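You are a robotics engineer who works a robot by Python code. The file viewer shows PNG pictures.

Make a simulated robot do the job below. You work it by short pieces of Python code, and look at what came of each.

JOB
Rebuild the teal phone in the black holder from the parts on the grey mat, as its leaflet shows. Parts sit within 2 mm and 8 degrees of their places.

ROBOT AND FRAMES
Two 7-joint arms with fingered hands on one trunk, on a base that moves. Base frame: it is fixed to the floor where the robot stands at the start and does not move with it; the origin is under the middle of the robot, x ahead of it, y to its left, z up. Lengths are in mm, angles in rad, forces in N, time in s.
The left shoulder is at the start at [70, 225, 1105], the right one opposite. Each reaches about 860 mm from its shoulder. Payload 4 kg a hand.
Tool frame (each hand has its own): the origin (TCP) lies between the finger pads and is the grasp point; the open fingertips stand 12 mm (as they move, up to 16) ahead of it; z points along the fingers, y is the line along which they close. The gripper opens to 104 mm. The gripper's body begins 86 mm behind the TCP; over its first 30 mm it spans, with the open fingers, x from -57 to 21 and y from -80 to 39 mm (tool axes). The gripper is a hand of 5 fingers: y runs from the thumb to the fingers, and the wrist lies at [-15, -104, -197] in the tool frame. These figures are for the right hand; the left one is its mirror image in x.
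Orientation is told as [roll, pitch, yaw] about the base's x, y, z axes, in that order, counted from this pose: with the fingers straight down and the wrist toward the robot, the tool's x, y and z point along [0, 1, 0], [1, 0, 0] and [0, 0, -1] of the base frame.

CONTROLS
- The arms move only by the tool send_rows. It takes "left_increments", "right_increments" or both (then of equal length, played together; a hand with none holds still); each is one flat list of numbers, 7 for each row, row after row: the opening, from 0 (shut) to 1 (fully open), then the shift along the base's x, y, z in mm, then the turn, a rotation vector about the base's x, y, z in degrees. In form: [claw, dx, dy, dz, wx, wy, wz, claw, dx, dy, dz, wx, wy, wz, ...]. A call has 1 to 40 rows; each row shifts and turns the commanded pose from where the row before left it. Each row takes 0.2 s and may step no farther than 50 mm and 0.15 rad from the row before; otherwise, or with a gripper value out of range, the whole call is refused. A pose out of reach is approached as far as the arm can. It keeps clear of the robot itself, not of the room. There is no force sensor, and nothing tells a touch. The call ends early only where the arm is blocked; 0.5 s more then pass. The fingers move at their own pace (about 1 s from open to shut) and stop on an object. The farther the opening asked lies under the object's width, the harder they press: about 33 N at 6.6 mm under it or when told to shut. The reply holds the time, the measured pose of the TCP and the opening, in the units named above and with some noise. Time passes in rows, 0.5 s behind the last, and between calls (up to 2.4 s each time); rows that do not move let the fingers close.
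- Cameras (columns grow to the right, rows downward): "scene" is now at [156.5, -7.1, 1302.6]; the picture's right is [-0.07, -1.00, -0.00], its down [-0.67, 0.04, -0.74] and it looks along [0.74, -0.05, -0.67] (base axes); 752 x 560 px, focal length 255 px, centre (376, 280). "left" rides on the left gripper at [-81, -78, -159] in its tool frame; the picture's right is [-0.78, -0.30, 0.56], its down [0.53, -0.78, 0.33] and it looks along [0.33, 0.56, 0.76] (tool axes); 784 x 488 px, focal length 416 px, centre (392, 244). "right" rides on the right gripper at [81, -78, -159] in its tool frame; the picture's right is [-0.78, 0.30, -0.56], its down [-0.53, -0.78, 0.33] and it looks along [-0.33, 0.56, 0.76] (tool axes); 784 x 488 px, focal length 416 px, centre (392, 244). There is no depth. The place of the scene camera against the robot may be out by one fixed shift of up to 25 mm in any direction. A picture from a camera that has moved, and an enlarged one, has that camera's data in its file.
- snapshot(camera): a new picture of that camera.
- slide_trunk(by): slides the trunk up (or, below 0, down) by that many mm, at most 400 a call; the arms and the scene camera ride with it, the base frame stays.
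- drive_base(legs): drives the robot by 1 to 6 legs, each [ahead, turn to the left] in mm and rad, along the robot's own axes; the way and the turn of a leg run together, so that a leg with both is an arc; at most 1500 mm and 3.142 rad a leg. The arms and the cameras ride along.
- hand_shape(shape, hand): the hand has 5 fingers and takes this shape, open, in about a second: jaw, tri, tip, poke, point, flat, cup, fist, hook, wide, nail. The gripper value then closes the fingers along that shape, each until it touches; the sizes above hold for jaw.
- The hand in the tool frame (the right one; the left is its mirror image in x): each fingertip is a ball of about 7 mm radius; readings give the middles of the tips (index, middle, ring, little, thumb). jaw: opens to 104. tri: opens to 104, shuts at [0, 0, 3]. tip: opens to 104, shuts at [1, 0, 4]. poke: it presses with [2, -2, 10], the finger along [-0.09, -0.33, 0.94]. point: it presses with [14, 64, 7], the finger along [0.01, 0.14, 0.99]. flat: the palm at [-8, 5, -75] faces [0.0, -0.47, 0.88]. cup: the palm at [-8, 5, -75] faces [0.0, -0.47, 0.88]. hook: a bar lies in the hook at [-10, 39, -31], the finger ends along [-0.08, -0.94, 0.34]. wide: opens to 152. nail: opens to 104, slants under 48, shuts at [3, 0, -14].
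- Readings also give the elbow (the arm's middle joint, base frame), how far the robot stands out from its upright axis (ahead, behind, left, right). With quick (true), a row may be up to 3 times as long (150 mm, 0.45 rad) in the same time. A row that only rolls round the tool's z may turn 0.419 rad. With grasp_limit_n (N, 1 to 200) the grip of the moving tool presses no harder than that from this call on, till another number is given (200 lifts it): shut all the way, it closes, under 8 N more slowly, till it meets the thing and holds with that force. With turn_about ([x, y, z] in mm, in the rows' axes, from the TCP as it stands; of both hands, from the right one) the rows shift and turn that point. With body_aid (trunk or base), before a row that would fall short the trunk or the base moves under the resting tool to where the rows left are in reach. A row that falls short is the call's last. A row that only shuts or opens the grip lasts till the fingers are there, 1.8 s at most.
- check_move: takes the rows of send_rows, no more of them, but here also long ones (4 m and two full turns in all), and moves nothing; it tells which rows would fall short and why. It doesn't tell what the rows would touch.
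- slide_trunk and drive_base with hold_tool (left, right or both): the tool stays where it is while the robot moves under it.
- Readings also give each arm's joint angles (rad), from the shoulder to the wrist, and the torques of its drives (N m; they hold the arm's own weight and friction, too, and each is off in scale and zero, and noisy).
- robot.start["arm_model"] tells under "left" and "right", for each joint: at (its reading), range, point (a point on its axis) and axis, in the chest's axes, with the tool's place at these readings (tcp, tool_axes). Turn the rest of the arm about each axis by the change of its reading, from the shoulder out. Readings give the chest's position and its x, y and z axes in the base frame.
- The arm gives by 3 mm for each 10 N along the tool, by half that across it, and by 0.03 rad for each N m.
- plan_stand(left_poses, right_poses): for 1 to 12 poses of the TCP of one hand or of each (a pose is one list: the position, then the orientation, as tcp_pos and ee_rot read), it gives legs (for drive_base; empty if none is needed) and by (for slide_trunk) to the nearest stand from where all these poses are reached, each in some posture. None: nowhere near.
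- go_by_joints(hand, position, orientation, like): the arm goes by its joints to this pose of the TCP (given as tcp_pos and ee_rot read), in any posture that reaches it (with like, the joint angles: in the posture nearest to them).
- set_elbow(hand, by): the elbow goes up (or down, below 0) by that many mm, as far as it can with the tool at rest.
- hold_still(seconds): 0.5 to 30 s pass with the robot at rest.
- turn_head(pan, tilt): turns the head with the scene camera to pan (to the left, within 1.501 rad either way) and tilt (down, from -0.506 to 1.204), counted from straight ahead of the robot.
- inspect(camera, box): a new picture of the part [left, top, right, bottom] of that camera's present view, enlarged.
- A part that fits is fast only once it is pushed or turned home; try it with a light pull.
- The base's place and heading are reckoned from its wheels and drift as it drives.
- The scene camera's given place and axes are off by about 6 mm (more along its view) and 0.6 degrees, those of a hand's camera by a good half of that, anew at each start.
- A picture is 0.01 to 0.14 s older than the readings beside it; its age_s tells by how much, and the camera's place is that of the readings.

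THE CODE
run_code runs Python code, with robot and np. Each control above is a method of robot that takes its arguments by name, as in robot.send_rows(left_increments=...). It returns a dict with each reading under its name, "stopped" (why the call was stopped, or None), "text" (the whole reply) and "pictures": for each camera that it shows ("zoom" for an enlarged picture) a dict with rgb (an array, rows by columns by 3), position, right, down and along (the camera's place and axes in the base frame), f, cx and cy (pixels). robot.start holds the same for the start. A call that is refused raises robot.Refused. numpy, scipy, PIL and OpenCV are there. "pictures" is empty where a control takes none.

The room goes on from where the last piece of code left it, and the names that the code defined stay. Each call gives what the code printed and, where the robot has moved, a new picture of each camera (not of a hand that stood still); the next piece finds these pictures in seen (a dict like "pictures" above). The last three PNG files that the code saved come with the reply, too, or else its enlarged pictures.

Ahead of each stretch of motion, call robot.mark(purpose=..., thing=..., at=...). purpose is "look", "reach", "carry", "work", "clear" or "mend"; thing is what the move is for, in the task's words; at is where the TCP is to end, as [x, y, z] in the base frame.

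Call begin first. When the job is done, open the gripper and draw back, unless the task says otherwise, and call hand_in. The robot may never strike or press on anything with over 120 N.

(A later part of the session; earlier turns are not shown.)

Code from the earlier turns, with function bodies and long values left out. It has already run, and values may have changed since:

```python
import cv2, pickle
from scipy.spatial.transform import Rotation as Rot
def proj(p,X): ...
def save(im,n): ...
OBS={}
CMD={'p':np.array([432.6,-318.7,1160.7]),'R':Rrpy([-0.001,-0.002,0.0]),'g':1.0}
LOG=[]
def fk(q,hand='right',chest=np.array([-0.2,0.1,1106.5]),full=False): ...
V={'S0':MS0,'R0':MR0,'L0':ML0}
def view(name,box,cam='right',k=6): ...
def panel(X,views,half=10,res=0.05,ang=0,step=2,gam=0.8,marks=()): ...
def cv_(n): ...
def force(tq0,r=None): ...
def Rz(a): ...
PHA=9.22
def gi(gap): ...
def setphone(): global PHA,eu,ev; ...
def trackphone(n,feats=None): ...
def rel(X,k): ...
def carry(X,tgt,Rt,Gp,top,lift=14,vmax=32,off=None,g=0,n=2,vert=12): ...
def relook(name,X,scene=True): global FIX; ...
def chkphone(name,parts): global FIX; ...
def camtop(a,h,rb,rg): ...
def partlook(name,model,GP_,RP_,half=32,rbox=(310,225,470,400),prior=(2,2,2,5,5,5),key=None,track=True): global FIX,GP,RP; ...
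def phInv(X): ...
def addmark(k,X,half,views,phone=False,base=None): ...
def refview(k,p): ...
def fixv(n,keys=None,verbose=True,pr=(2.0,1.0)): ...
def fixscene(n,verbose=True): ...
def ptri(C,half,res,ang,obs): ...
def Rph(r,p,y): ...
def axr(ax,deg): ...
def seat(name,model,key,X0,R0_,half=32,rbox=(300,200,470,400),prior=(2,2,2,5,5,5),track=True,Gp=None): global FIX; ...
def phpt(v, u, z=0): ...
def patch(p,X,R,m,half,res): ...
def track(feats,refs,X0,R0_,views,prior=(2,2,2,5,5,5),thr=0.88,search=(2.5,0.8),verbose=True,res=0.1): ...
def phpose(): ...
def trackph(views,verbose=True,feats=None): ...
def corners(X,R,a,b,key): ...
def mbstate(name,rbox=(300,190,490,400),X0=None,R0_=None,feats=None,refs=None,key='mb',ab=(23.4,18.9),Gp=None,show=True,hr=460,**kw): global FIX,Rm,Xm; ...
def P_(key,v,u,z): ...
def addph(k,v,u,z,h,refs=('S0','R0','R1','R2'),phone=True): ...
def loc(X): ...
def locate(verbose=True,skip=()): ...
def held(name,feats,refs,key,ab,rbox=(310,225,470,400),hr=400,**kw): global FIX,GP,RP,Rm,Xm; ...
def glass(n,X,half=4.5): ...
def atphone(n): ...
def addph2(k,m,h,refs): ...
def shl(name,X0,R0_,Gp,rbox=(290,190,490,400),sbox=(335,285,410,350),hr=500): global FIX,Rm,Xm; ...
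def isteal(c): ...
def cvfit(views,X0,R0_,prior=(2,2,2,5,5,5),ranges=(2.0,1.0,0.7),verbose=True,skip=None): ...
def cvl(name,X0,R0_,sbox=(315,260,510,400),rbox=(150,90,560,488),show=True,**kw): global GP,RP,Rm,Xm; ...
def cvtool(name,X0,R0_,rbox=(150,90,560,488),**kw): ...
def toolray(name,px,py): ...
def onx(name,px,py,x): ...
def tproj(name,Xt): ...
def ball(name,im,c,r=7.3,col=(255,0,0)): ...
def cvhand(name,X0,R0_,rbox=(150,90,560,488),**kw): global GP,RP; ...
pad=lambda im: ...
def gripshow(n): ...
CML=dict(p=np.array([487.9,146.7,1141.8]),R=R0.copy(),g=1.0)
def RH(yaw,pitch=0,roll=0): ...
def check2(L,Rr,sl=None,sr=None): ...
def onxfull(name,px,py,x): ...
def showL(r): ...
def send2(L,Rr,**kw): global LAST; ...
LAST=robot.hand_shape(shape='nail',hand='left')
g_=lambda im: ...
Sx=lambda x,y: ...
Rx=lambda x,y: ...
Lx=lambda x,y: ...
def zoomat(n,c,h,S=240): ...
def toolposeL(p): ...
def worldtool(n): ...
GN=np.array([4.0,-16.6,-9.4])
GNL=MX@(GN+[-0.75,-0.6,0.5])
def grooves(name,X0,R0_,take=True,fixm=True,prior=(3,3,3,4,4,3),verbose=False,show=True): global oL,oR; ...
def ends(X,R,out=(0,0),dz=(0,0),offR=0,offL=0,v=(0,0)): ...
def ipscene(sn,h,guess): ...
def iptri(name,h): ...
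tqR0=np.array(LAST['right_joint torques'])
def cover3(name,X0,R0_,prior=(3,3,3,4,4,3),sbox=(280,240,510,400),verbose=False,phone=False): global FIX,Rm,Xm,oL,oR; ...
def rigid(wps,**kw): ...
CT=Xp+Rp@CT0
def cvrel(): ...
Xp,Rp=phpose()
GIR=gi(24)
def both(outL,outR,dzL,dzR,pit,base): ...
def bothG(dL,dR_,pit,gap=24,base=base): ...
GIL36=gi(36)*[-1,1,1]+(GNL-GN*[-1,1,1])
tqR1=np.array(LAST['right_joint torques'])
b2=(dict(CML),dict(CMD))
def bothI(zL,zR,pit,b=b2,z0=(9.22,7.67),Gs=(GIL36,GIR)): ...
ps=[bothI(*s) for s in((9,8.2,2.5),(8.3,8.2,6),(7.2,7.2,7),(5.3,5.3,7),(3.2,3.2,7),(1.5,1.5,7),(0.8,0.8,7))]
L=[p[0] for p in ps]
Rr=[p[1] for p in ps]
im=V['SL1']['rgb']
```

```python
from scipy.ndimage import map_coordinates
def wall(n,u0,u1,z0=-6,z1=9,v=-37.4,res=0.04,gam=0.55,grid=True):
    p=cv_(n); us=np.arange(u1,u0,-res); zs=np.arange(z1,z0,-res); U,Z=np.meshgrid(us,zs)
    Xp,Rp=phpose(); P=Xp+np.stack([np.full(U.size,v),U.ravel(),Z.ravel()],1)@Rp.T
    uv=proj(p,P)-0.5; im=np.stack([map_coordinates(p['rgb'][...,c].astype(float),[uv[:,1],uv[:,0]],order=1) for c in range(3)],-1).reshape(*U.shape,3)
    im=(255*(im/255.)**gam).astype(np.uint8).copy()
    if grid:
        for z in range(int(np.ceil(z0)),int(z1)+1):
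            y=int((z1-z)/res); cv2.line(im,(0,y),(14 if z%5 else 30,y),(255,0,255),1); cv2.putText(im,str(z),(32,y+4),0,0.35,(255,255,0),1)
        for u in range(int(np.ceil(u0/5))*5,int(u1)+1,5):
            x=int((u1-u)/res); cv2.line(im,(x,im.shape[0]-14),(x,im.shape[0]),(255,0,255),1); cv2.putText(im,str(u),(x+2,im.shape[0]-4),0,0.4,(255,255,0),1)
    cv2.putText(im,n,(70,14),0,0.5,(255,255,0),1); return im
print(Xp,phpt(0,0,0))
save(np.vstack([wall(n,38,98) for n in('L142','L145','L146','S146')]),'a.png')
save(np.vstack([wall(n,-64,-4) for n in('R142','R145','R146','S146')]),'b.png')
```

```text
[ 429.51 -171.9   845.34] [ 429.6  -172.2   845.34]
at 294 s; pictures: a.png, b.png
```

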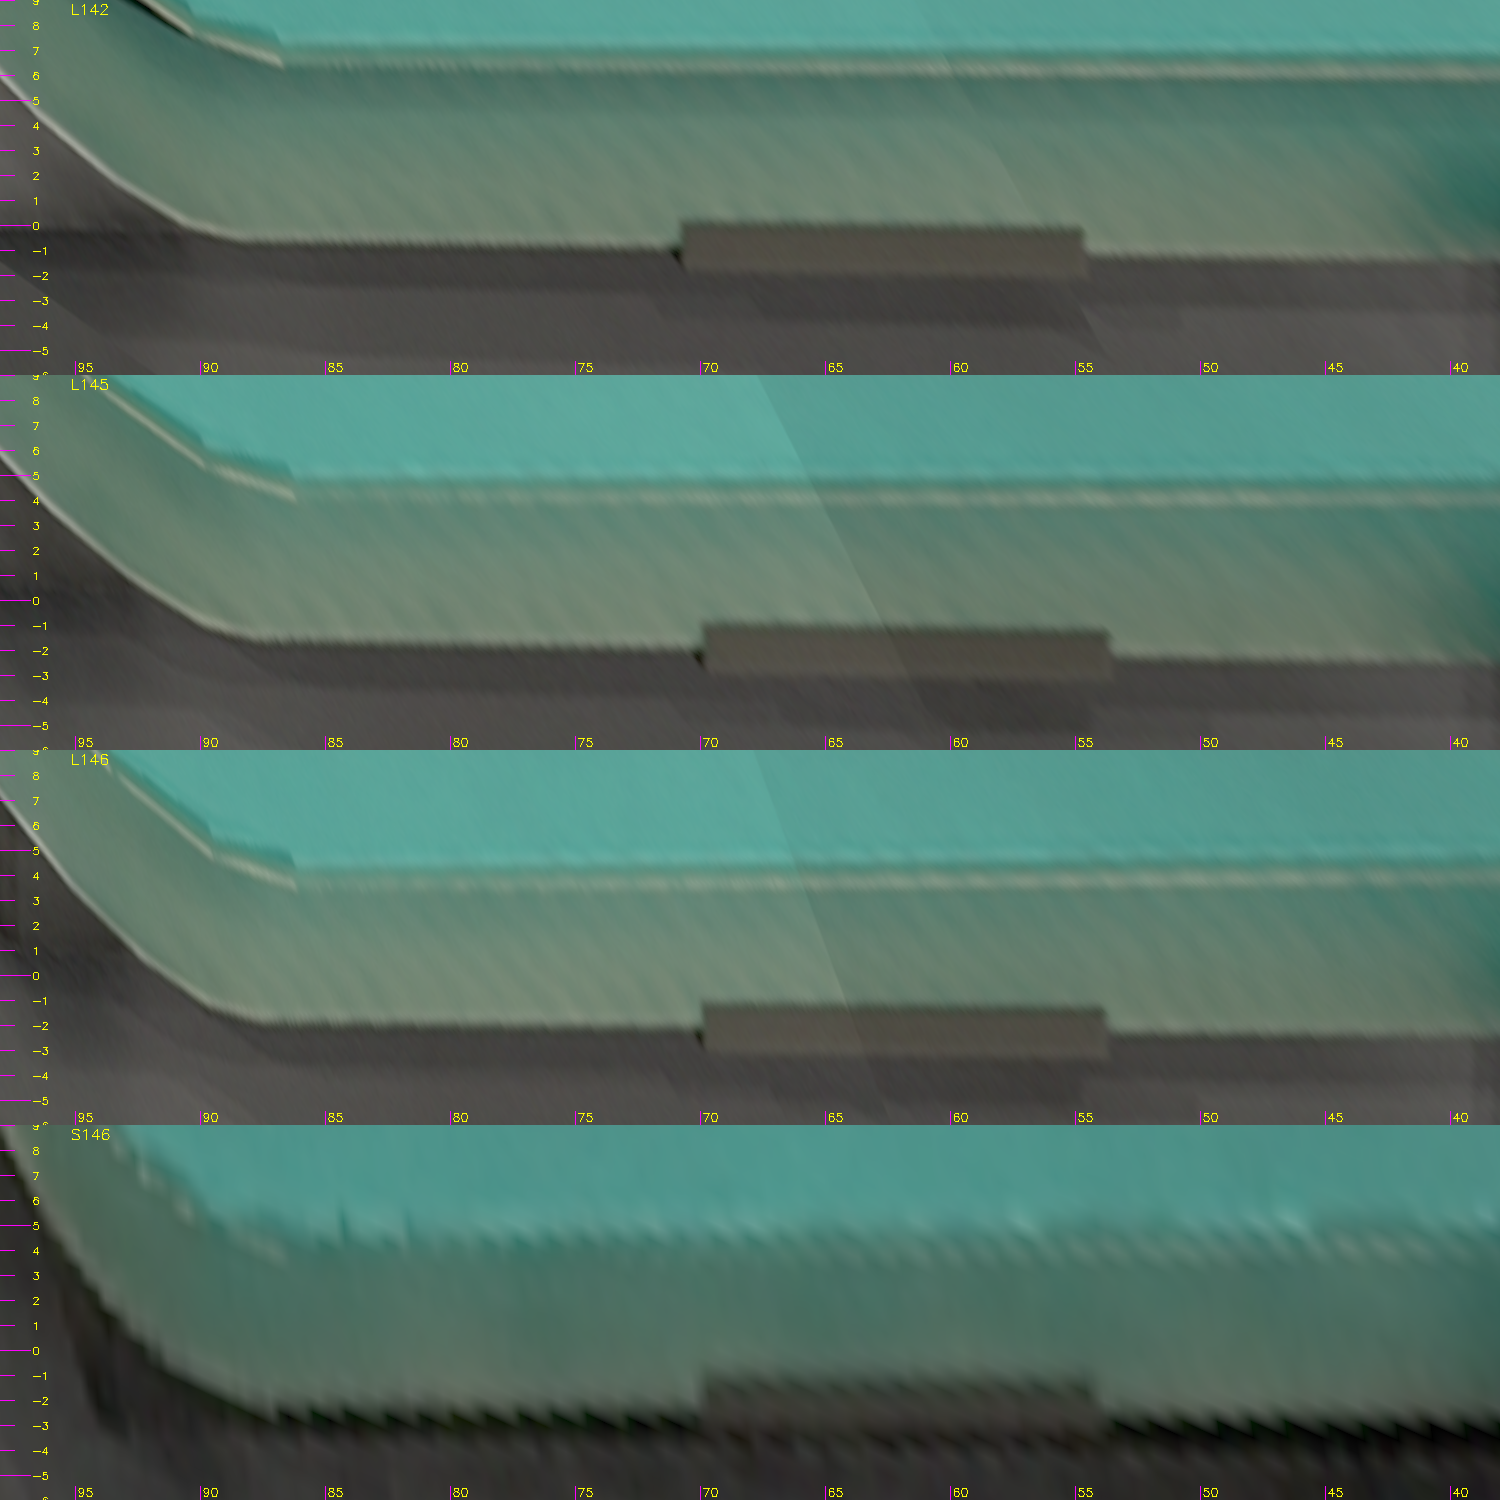

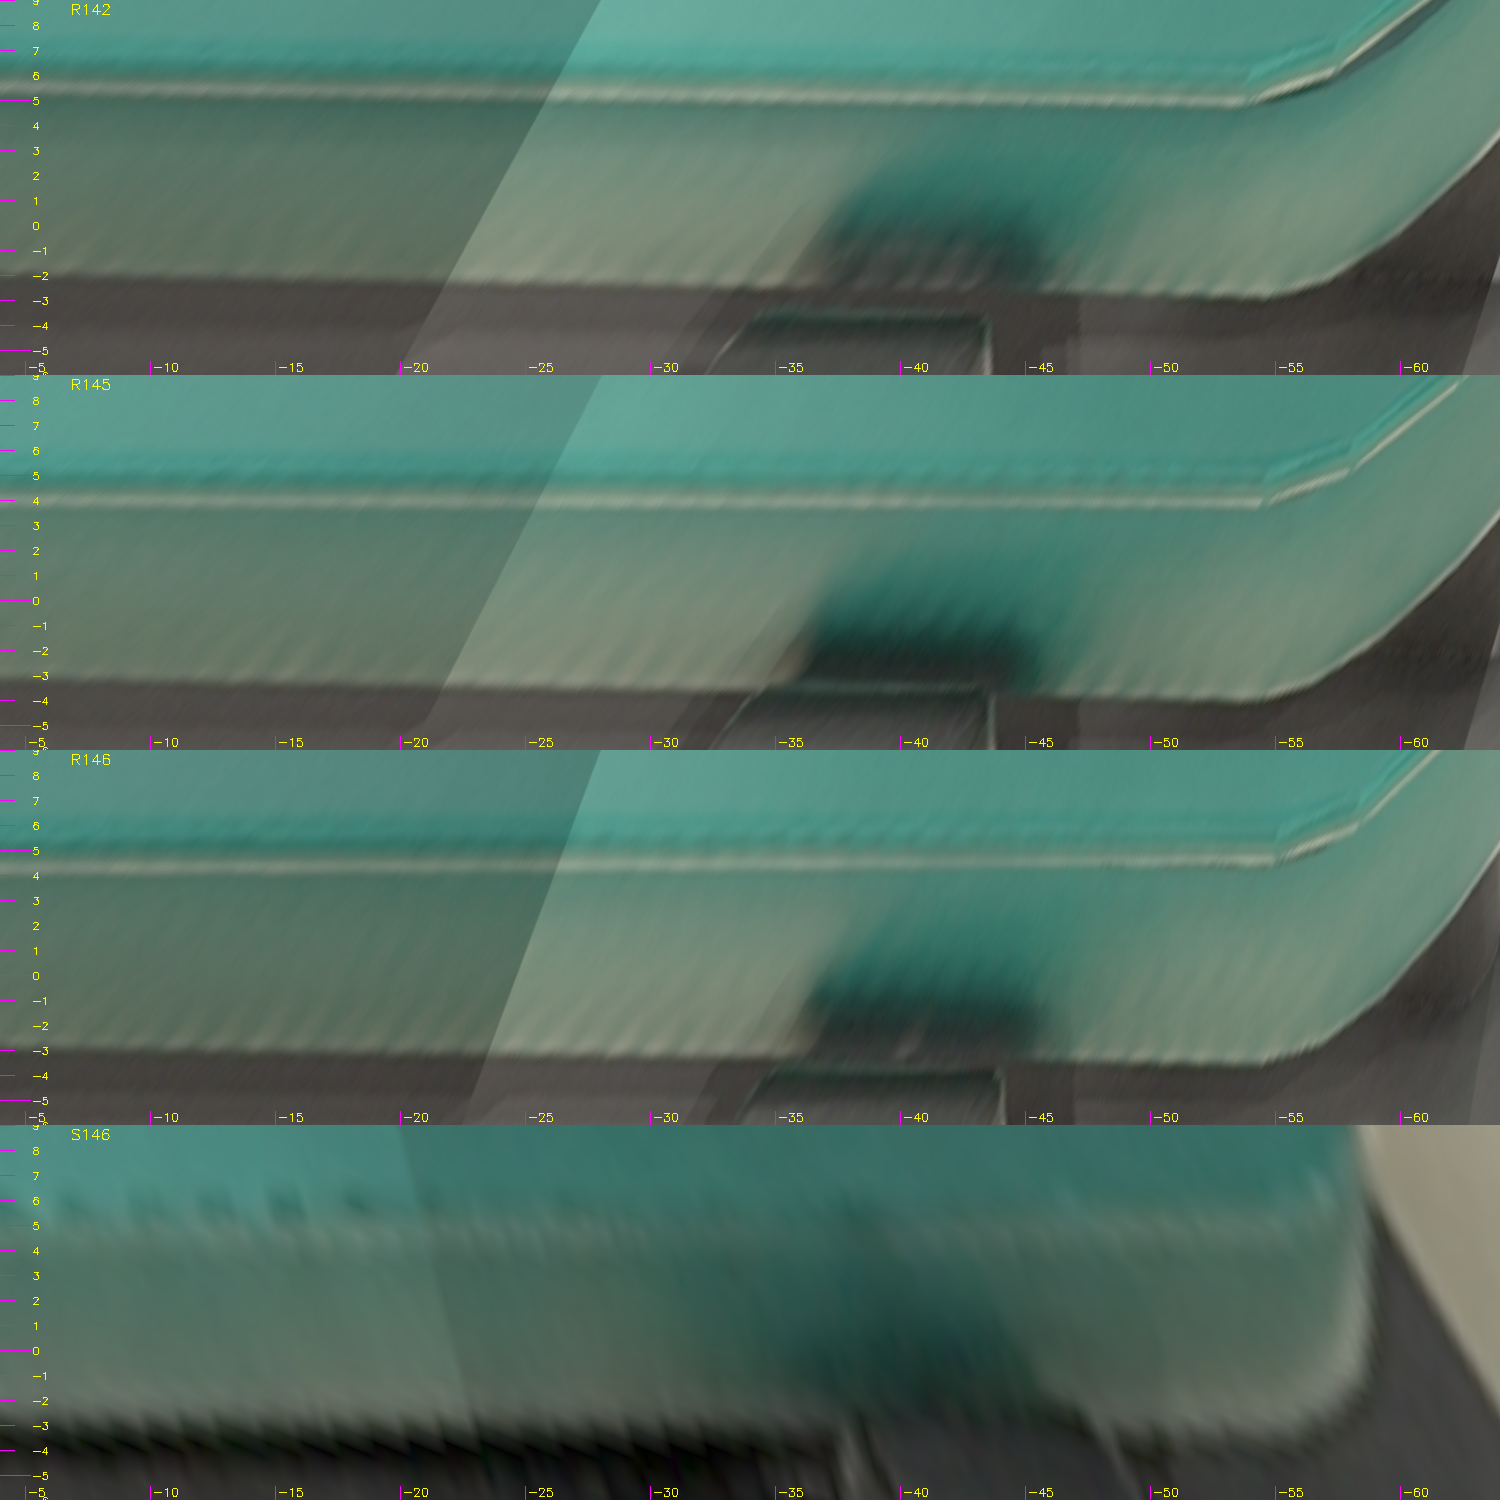

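```python
for n in('L141','L142','L143','L144','L145','L146'): fixv(n,['scrNL','post1'],pr=(3,2.5))
save(np.vstack([wall(n,38,98,-5,8,res=0.05) for n in('L140','L141','L142','L143','L144','L145','L146')]),'a.png')
save(np.vstack([wall(n,-66,-6,-6,8,res=0.05) for n in('R140','R141','R142','R143','R144','R145','R146')]),'b.png')
```

```text
L141 marks ['scrNL', 'post1'] x [ 0.47  0.69  1.    1.2  -0.23 -0.81] rms 0.08
L142 marks ['scrNL', 'post1'] x [ 0.29  0.43 -0.05  1.73 -0.81 -1.21] rms 0.02
L143 marks ['scrNL', 'post1'] x [ 0.14  0.56  0.64  1.54  0.23 -0.65] rms 0.05
L144 marks ['scrNL', 'post1'] x [ 0.38  0.72  0.93  1.58 -0.39  0.38] rms 0.07
L145 marks ['scrNL', 'post1'] x [ 0.44  0.31 -0.01  1.07 -1.43 -0.82] rms 0.02
L146 marks ['scrNL', 'post1'] x [ 0.3   0.37 -0.22  1.64 -1.15 -1.09] rms 0.02
at 294 s; pictures: a.png, b.png
```

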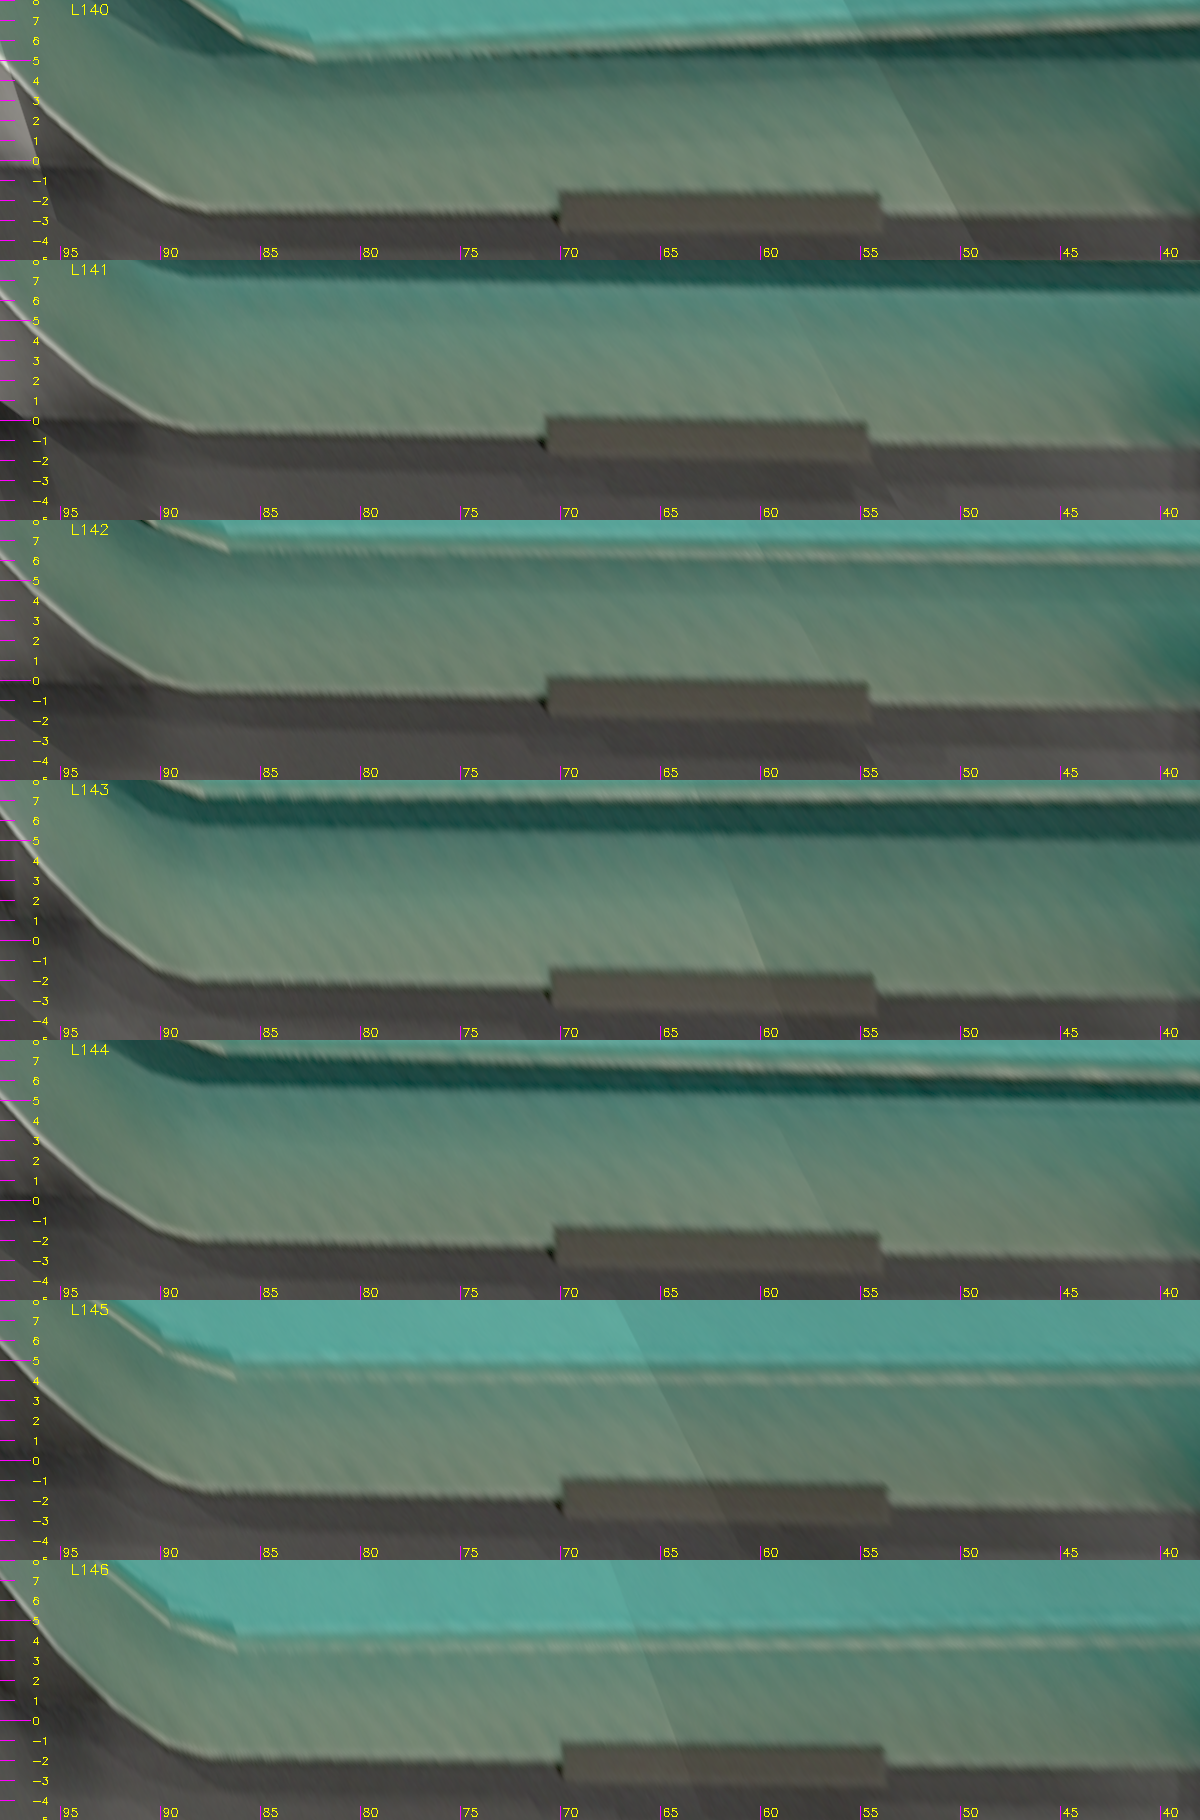

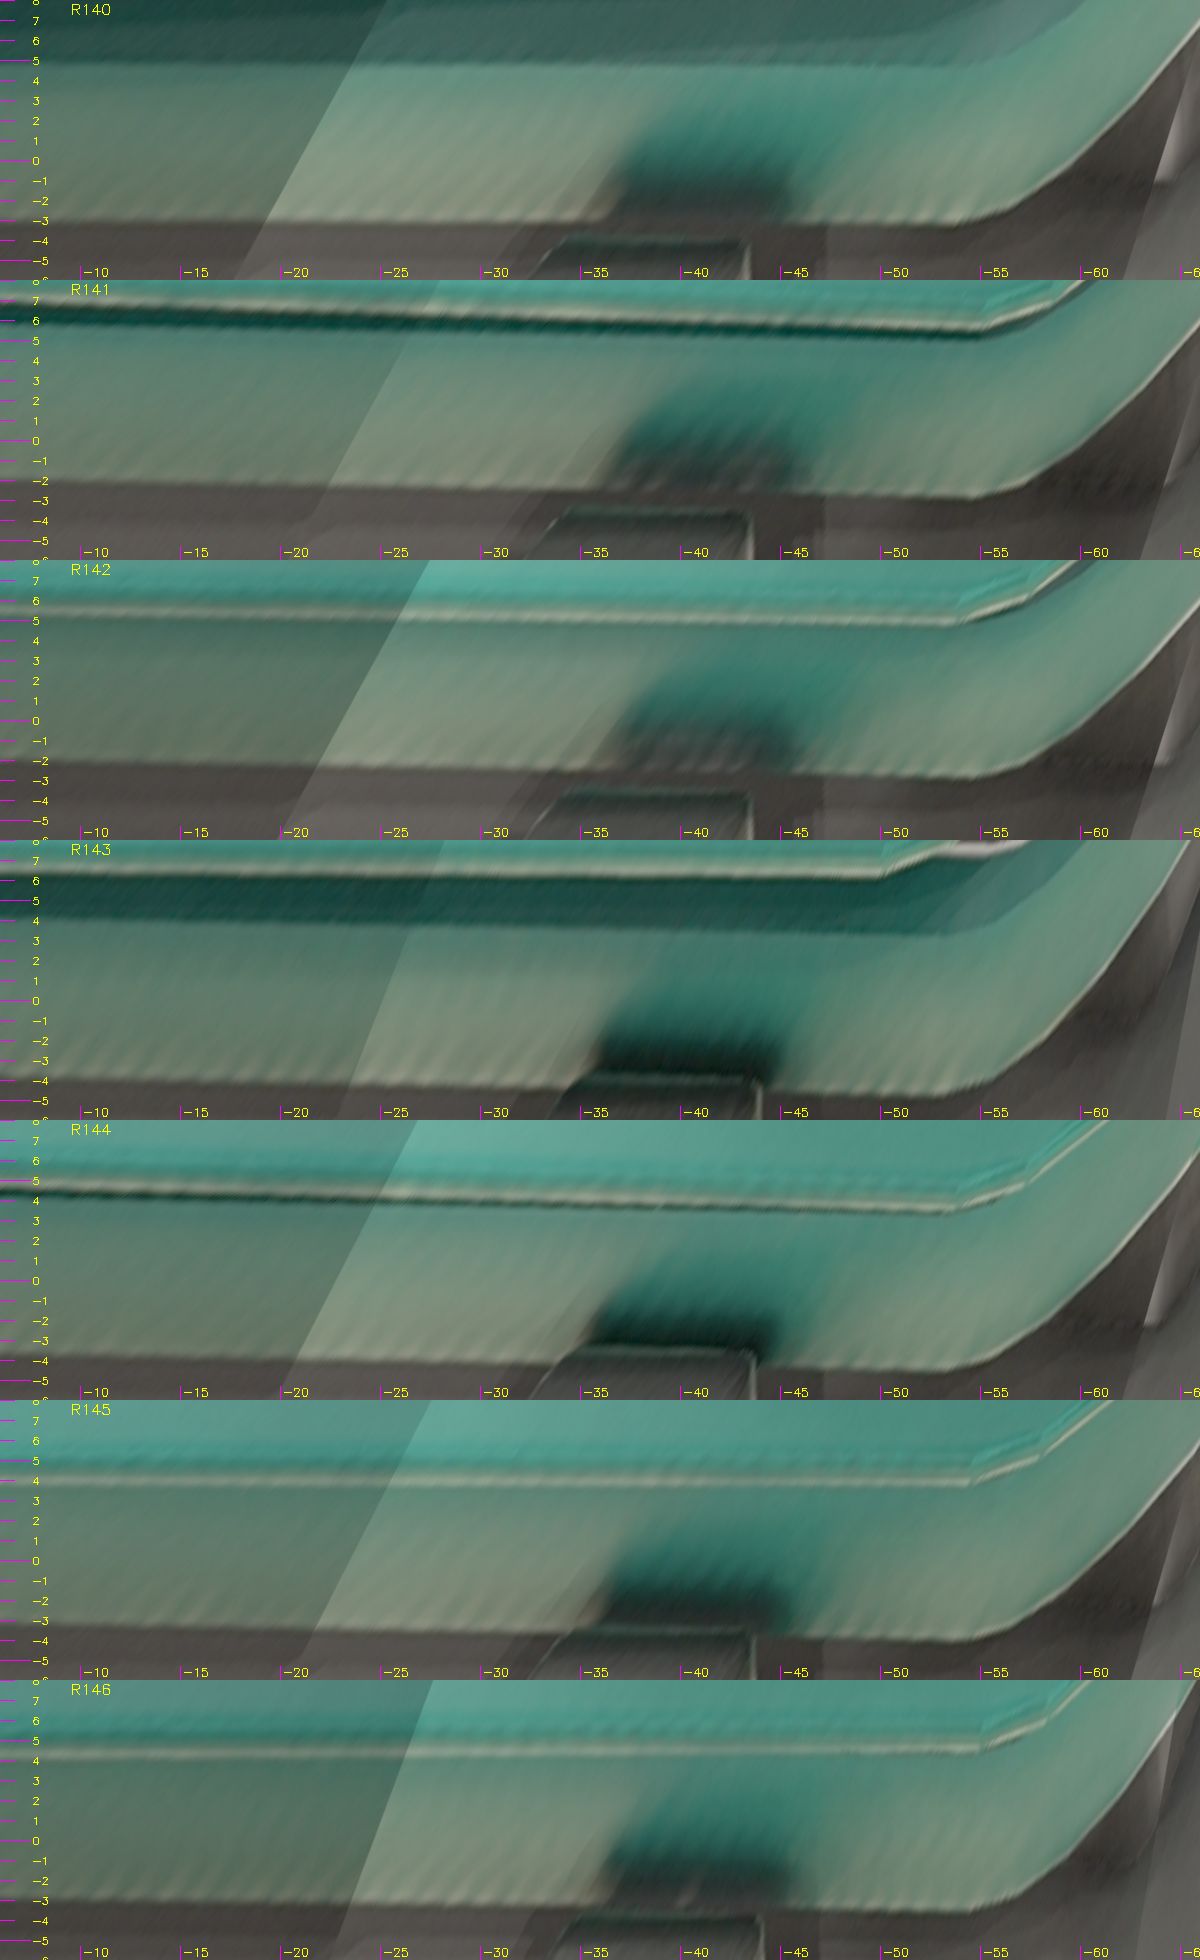

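```python
ps=[bothI(*s) for s in((-0.8,-0.8,7),(-2.4,-2.4,7),(-3.2,-3.2,7))]
L=[p[0] for p in ps]; Rr=[p[1] for p in ps]
robot.mark(purpose="work",thing="press the back cover home",at=[float(x) for x in Rr[-1][0]])
send2(L,Rr); print('F',Rp.T@force(tqR1))
OBS['post2'].pop('L140',None)
cover3('147',CT+[0,0,-0.3],Rp,sbox=(345,280,510,400),verbose=True); cvrel()
for n,Gh in(('L147',GIL36),('R147',GIR)):
    P,Q=worldtool(n); print(n,'index underside',loc(P+Q@Gh))
save(np.vstack([wall(n,38,98,-5,8,res=0.05) for n in('L146','L147')]+[wall(n,-66,-6,-6,8,res=0.05) for n in('R146','R147')]),'a.png')
```

```text
t 295.0 tcp [440.3, -217.5, 842.5] err [-0.32  1.55  5.61] rpy [ -3.32   2.12 100.78] gap 24.1 tips [  3.1  18.5 -15.1] [  2.7 -19.9 -14.9] stop None
   q [1.349, 1.119, -1.492, 1.89, 1.965, -1.134, -1.143] tq [7.83, 2.31, 2.11, 0.11, -1.28, -0.47, -0.34] elbow [228.1, -511.6, 1072.5] chest [-2.0, 0.7, 1106.3]
  L tcp [417.6, -88.4, 840.1] err [ 0.03 -3.56  4.77] rpy [  3.55   1.55 -79.7 ] gap 36.2 tips [ -1.6  23.9 -15.3] [ -0.4 -26.5 -15.1]
   q [1.162, 0.323, -1.335, 1.909, 1.11, -1.176, 0.103] tq [9.11, 1.87, 1.33, 0.53, 0.37, -1.63, -0.12] elbow [361.8, 309.2, 984.5]
F [-1.52  2.84 14.03]
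R147 marks ['scrNL', 'post1', 'scrNR'] x [ 0.21 -0.82  0.71  0.47 -0.83  1.74] rms 0.28
L147 marks ['scrNL', 'post1'] x [-0.01  0.19 -0.17  0.83 -0.09 -0.37] rms 0.01
cover feats {'S147': [5], 'L147': [5, 6], 'R147': []} edges {'S147': [46, 10, 15, 8], 'L147': [46, 3, 17, 9], 'R147': [46, 2, 14, 11]} rms 0.67 sd [0.04 0.04 0.06 0.05 0.14 0.04]
cover [ 426.59 -156.23  850.17] rpy [-0.12 -0.11  9.92]
  L groove: v -1.98 out 5.72 z 0.85 off [-1.03 -3.36  6.24]
  R groove: v -0.83 out -3.74 z 0.75 off [-0.42  4.49  4.46]
cover on phone: v,u,z [-0.09 -0.49 -0.17] rpy [-0.12 -0.11  0.25]
NL NR FR FL
 [[-0.44 -0.65 -0.41]
 [ 0.25 -0.65 -0.08]
 [ 0.25 -0.32  0.07]
 [-0.44 -0.33 -0.26]]
L147 index underside [-2.84 61.19  4.18]
R147 index underside [ -1.38 -25.26   4.26]
at 295 s; pictures: scene, left, b.png, a.png
```

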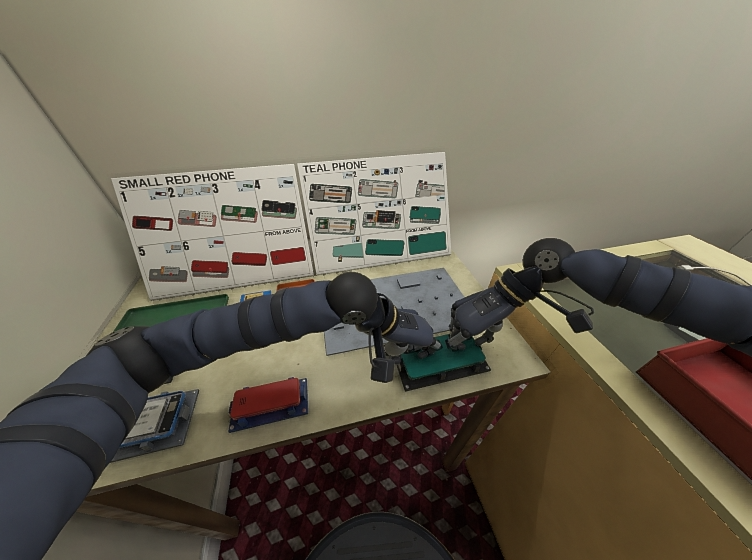

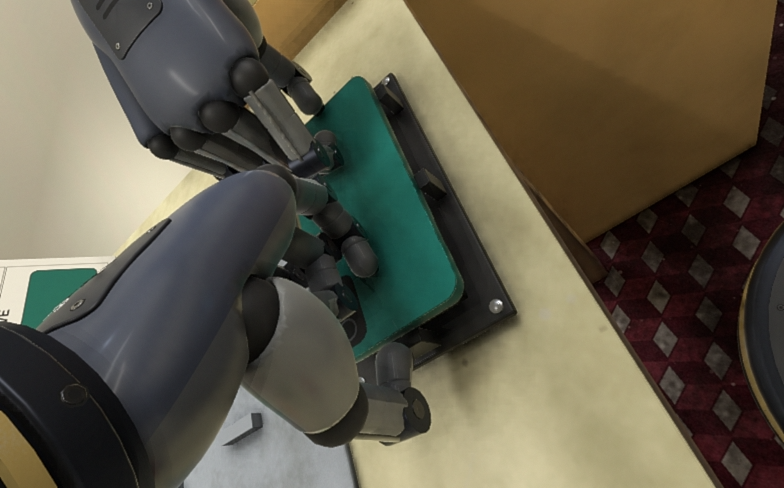

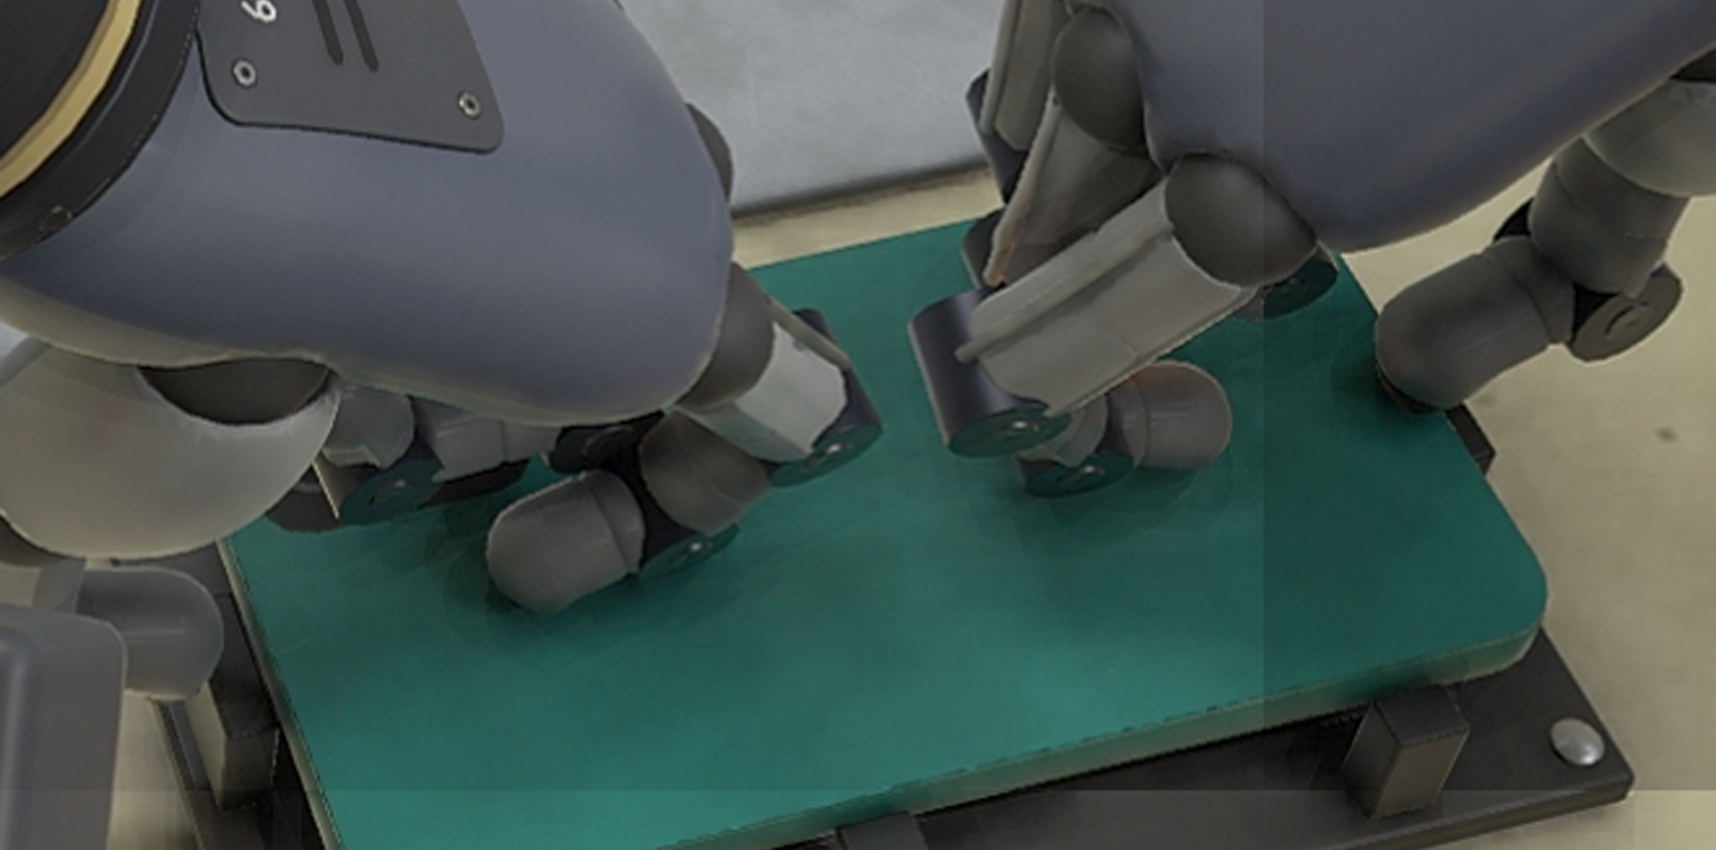

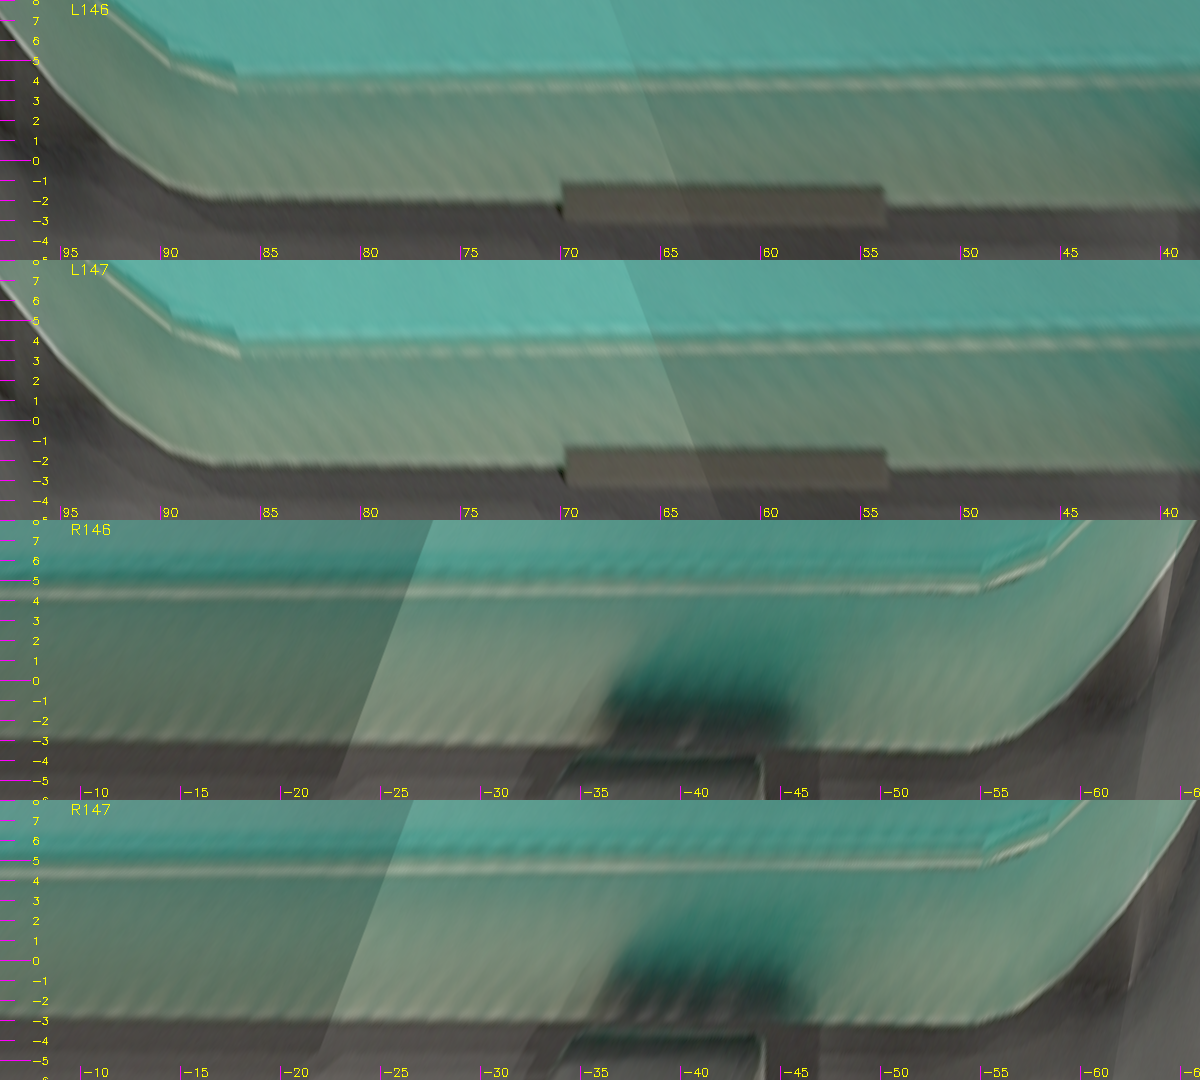

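```python
ps=[bothI(*s) for s in((-1,0,7),(1.5,3.5,7),(3.2,5.5,7),(3.2,6.0,7),(3.2,6.0,7),(3.2,6.0,7))]
dv=[0,0,0.6,1.8,3.0,3.8]
L=[(p[0][0]+Rp@[d,0,0],p[0][1],p[0][2]) for p,d in zip(ps,dv)]; Rr=[p[1] for p in ps]
robot.mark(purpose="work",thing="try the back cover with a light pull",at=[float(x) for x in L[-1][0]])
send2(L,Rr); print('F',Rp.T@force(tqR1))
cover3('148',CT+[0,0,-0.1],Rp,sbox=(345,280,510,400),verbose=True); cvrel()
for n,Gh in(('L148',GIL36),('R148',GIR)):
    P,Q=worldtool(n); print(n,'index underside',loc(P+Q@Gh))
save(np.vstack([wall(n,38,98,-5,9,res=0.05) for n in('L147','L148')]+[wall(n,-66,-6,-6,8,res=0.05) for n in('R147','R148')]),'a.png')
```

```text
t 296.6 tcp [439.6, -218.6, 844.7] err [-1.02  0.45 -1.39] rpy [ -3.04   2.52 100.73] gap 24.6 tips [  2.   20.6 -13.2] [  2.7 -19.9 -14.9] stop None
   q [1.358, 1.121, -1.489, 1.895, 1.958, -1.148, -1.131] tq [11.51, 0.61, 5.63, 1.64, 0.26, 0.31, -0.14] elbow [229.9, -511.8, 1072.8] chest [-0.1, 0.4, 1105.1]
  L tcp [419.0, -85.6, 844.0] err [-2.32 -1.4   2.27] rpy [  3.38   2.12 -80.04] gap 36.1 tips [ -2.1  25.1 -13.3] [ -0.4 -26.5 -15.1]
   q [1.169, 0.325, -1.33, 1.906, 1.127, -1.185, 0.089] tq [12.22, 2.15, 5.0, -0.45, -0.66, -0.17, -0.1] elbow [365.2, 312.9, 988.6]
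F [-1.33 -1.15  3.75]
R148 marks ['scrNL', 'post1', 'scrNR'] x [-0.47 -0.42  2.09  0.12 -1.2   0.42] rms 0.25
L148 marks ['scrNL', 'post1'] x [-0.2   0.51  0.43  1.73  1.14 -0.11] rms 0.03
cover feats {'S148': [5], 'L148': [5], 'R148': []} edges {'S148': [46, 11, 15, 9], 'L148': [46, 4, 18, 11], 'R148': [46, 2, 14, 11]} rms 0.52 sd [0.04 0.04 0.06 0.05 0.14 0.04]
cover [ 427.13 -155.95  850.26] rpy [-0.15 -0.15  9.47]
  L groove: v -1.00 out 6.93 z 3.28 off [-3.04 -2.06  2.9 ]
  R groove: v -1.18 out -1.12 z 3.67 off [-0.38  2.07 -1.75]
cover on phone: v,u,z [ 0.49 -0.31 -0.08] rpy [-0.15 -0.15 -0.21]
NL NR FR FL
 [[ 0.78 -0.17 -0.39]
 [ 0.2  -0.17  0.04]
 [ 0.2  -0.44  0.24]
 [ 0.77 -0.44 -0.19]]
L148 index underside [-1.06 62.84  6.8 ]
R148 index underside [ -1.69 -27.67   6.89]
at 297 s; pictures: scene, b.png, a.png
```

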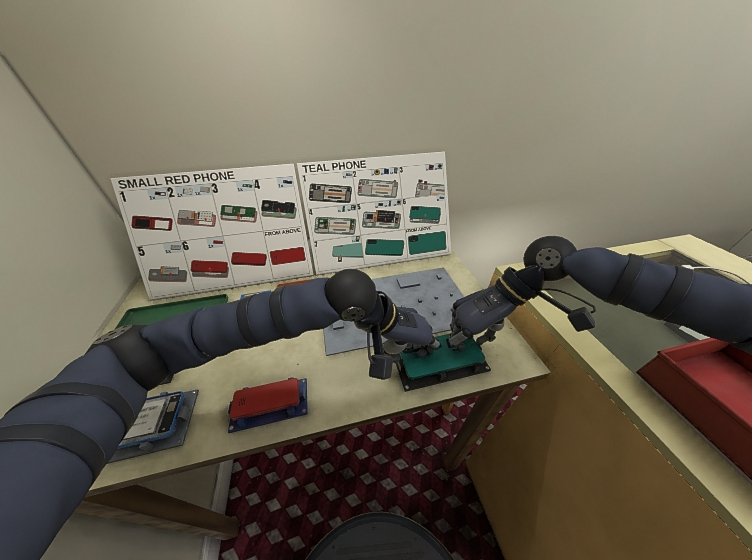

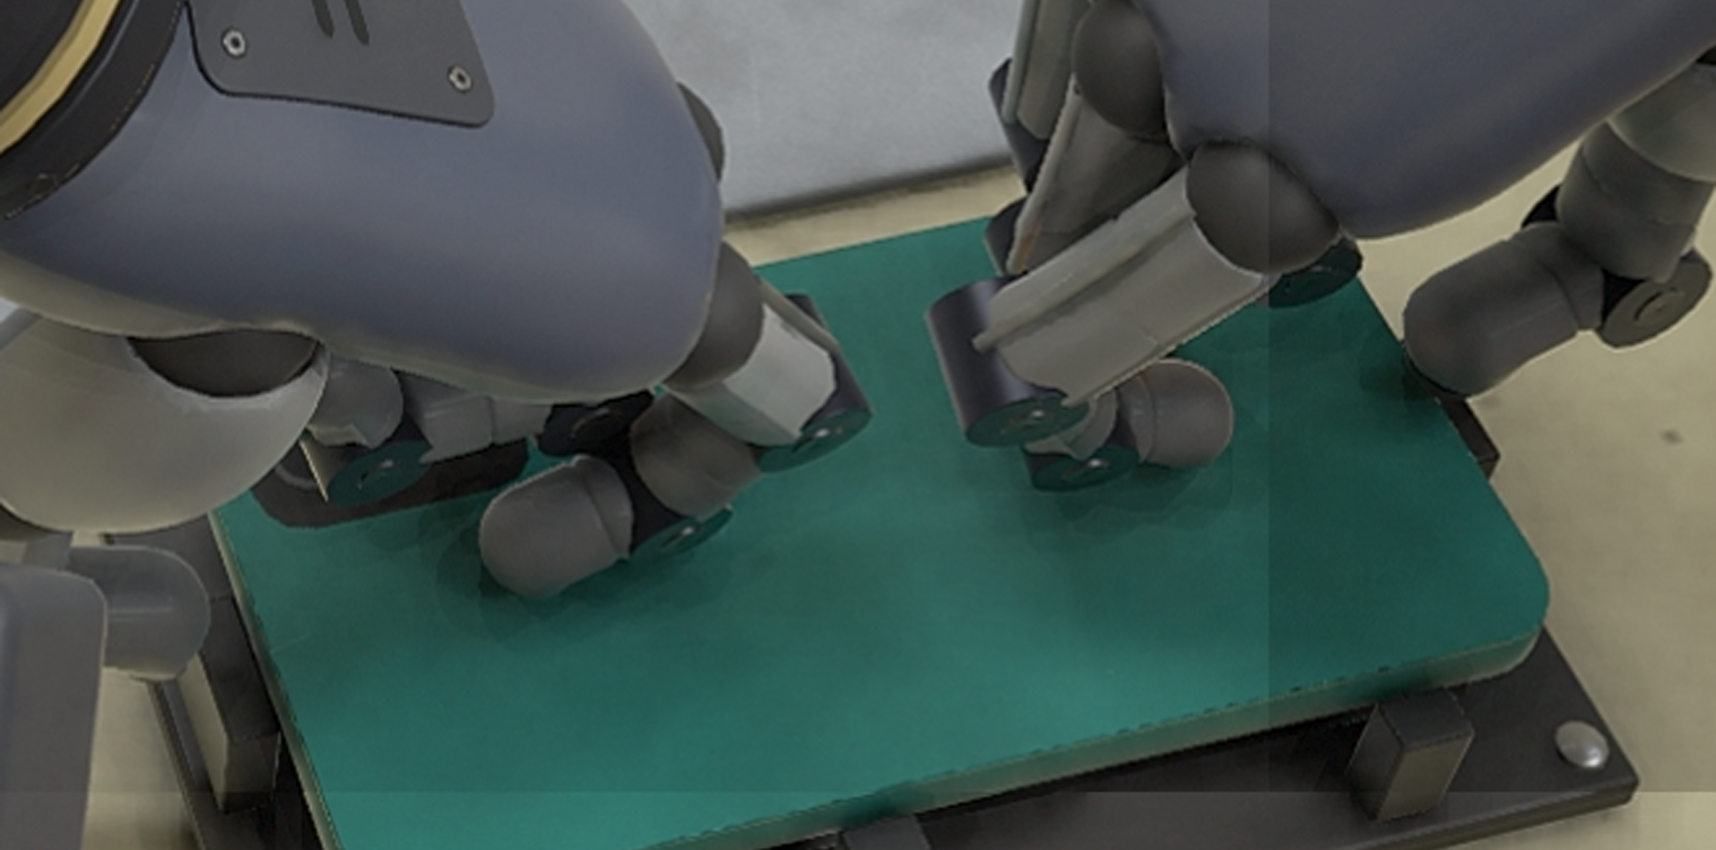

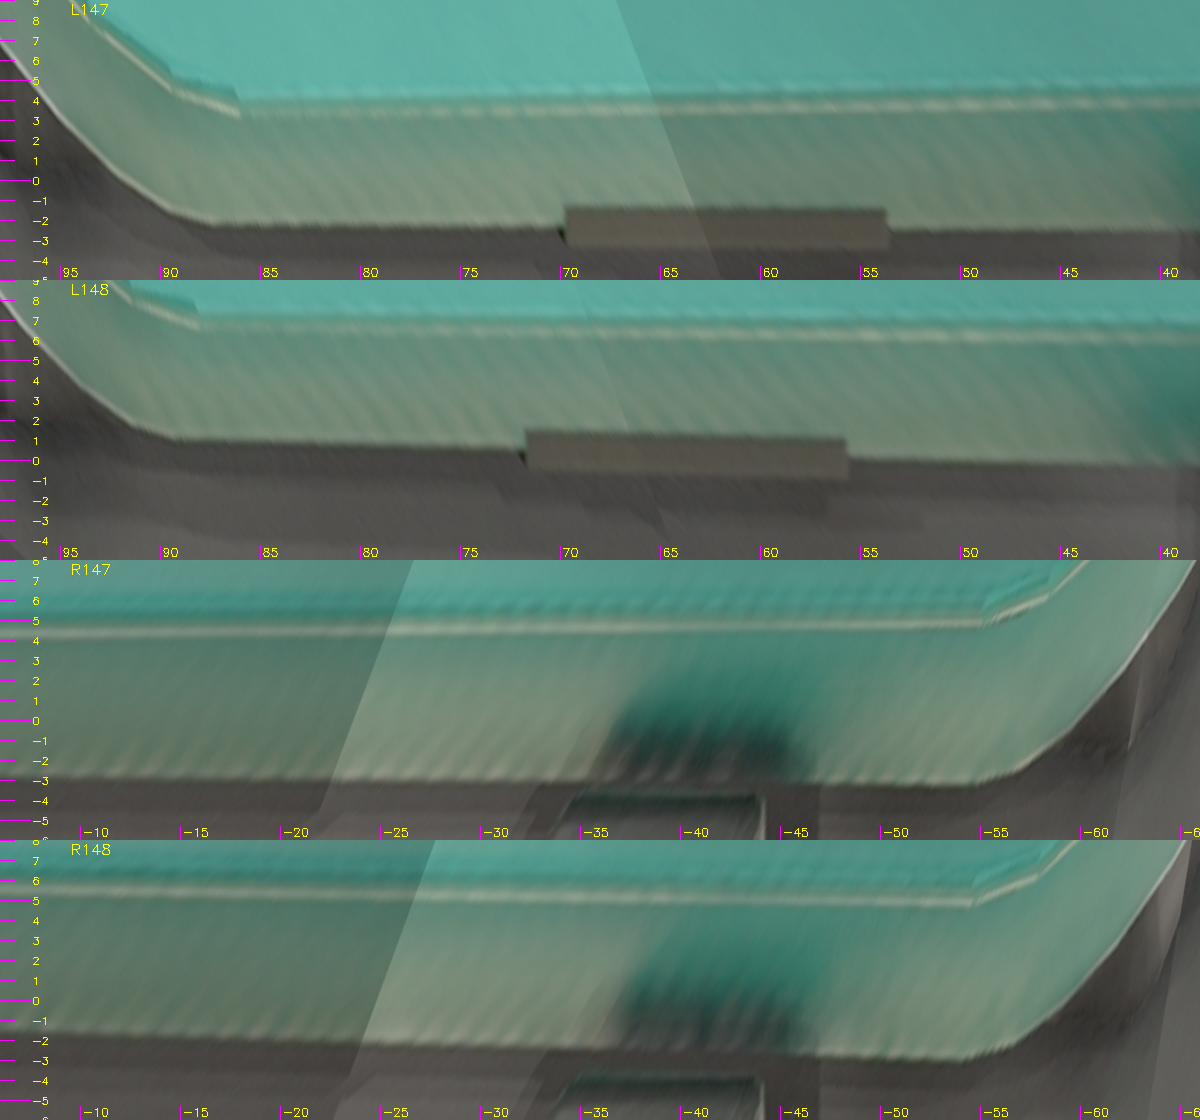

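```python
def forceL(tq0,r=None):
    r=r or LAST; P,Q,pts,ax=fk(r['left_joint angles'],'left',full=True); J=np.cross(ax,P-pts)/1000
    d=np.array(r['left_joint torques'])-tq0; w=1/np.array([.3,.3,.15,.25,.06,.06,.04])
    return np.linalg.lstsq(-J*w[:,None],d*w,rcond=None)[0]
tqL1=0.5*(np.array(LOG[-4][1]['left_joint torques'])+np.array(LOG[-5][1]['left_joint torques']))
for c,r in LOG[-7:]: print(r['time_s'],Rp.T@forceL(tqL1,r),Rp.T@force(tqR1,r),r['left_joint torques'])
# the far side of the phone and its far posts in the scene picture
ims=[panel(phpt(38,u,2),['S147','S148'],(12,14),0.05,PHA) for u in(73,-41)]
save(np.vstack(ims),'a.png')
```

```text
287.7 [ 0.14 12.76  0.89] [ 0.47 -7.83 -1.36] [13.7, -4.86, 7.67, 1.89, -0.24, 3.01, 0.13]
289.4 [-0.64 -5.96 -0.63] [-0.44  4.96 -0.19] [13.36, 1.89, 6.34, 1.21, -0.14, -0.4, -0.1]
290.9 [-0.04 -0.65  1.02] [-0.2   0.05  0.23] [13.47, -0.07, 6.16, 1.14, -0.09, 0.5, -0.04]
292.3 [ 0.04  0.65 -1.03] [0. 0. 0.] [14.04, -0.8, 7.12, 1.63, -0.12, 0.99, 0.01]
293.9 [ 0.92 -3.67  4.31] [-3.5   1.79  8.82] [11.85, 0.02, 4.42, 0.76, 0.19, -0.46, -0.1]
295.0 [ 1.58 -6.37 10.98] [-1.52  2.84 14.03] [9.11, 1.87, 1.33, 0.53, 0.37, -1.63, -0.12]
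296.6 [-2.84 -1.72  5.25] [-1.33 -1.15  3.75] [12.22, 2.15, 5.0, -0.45, -0.66, -0.17, -0.1]
at 297 s; pictures: a.png
```

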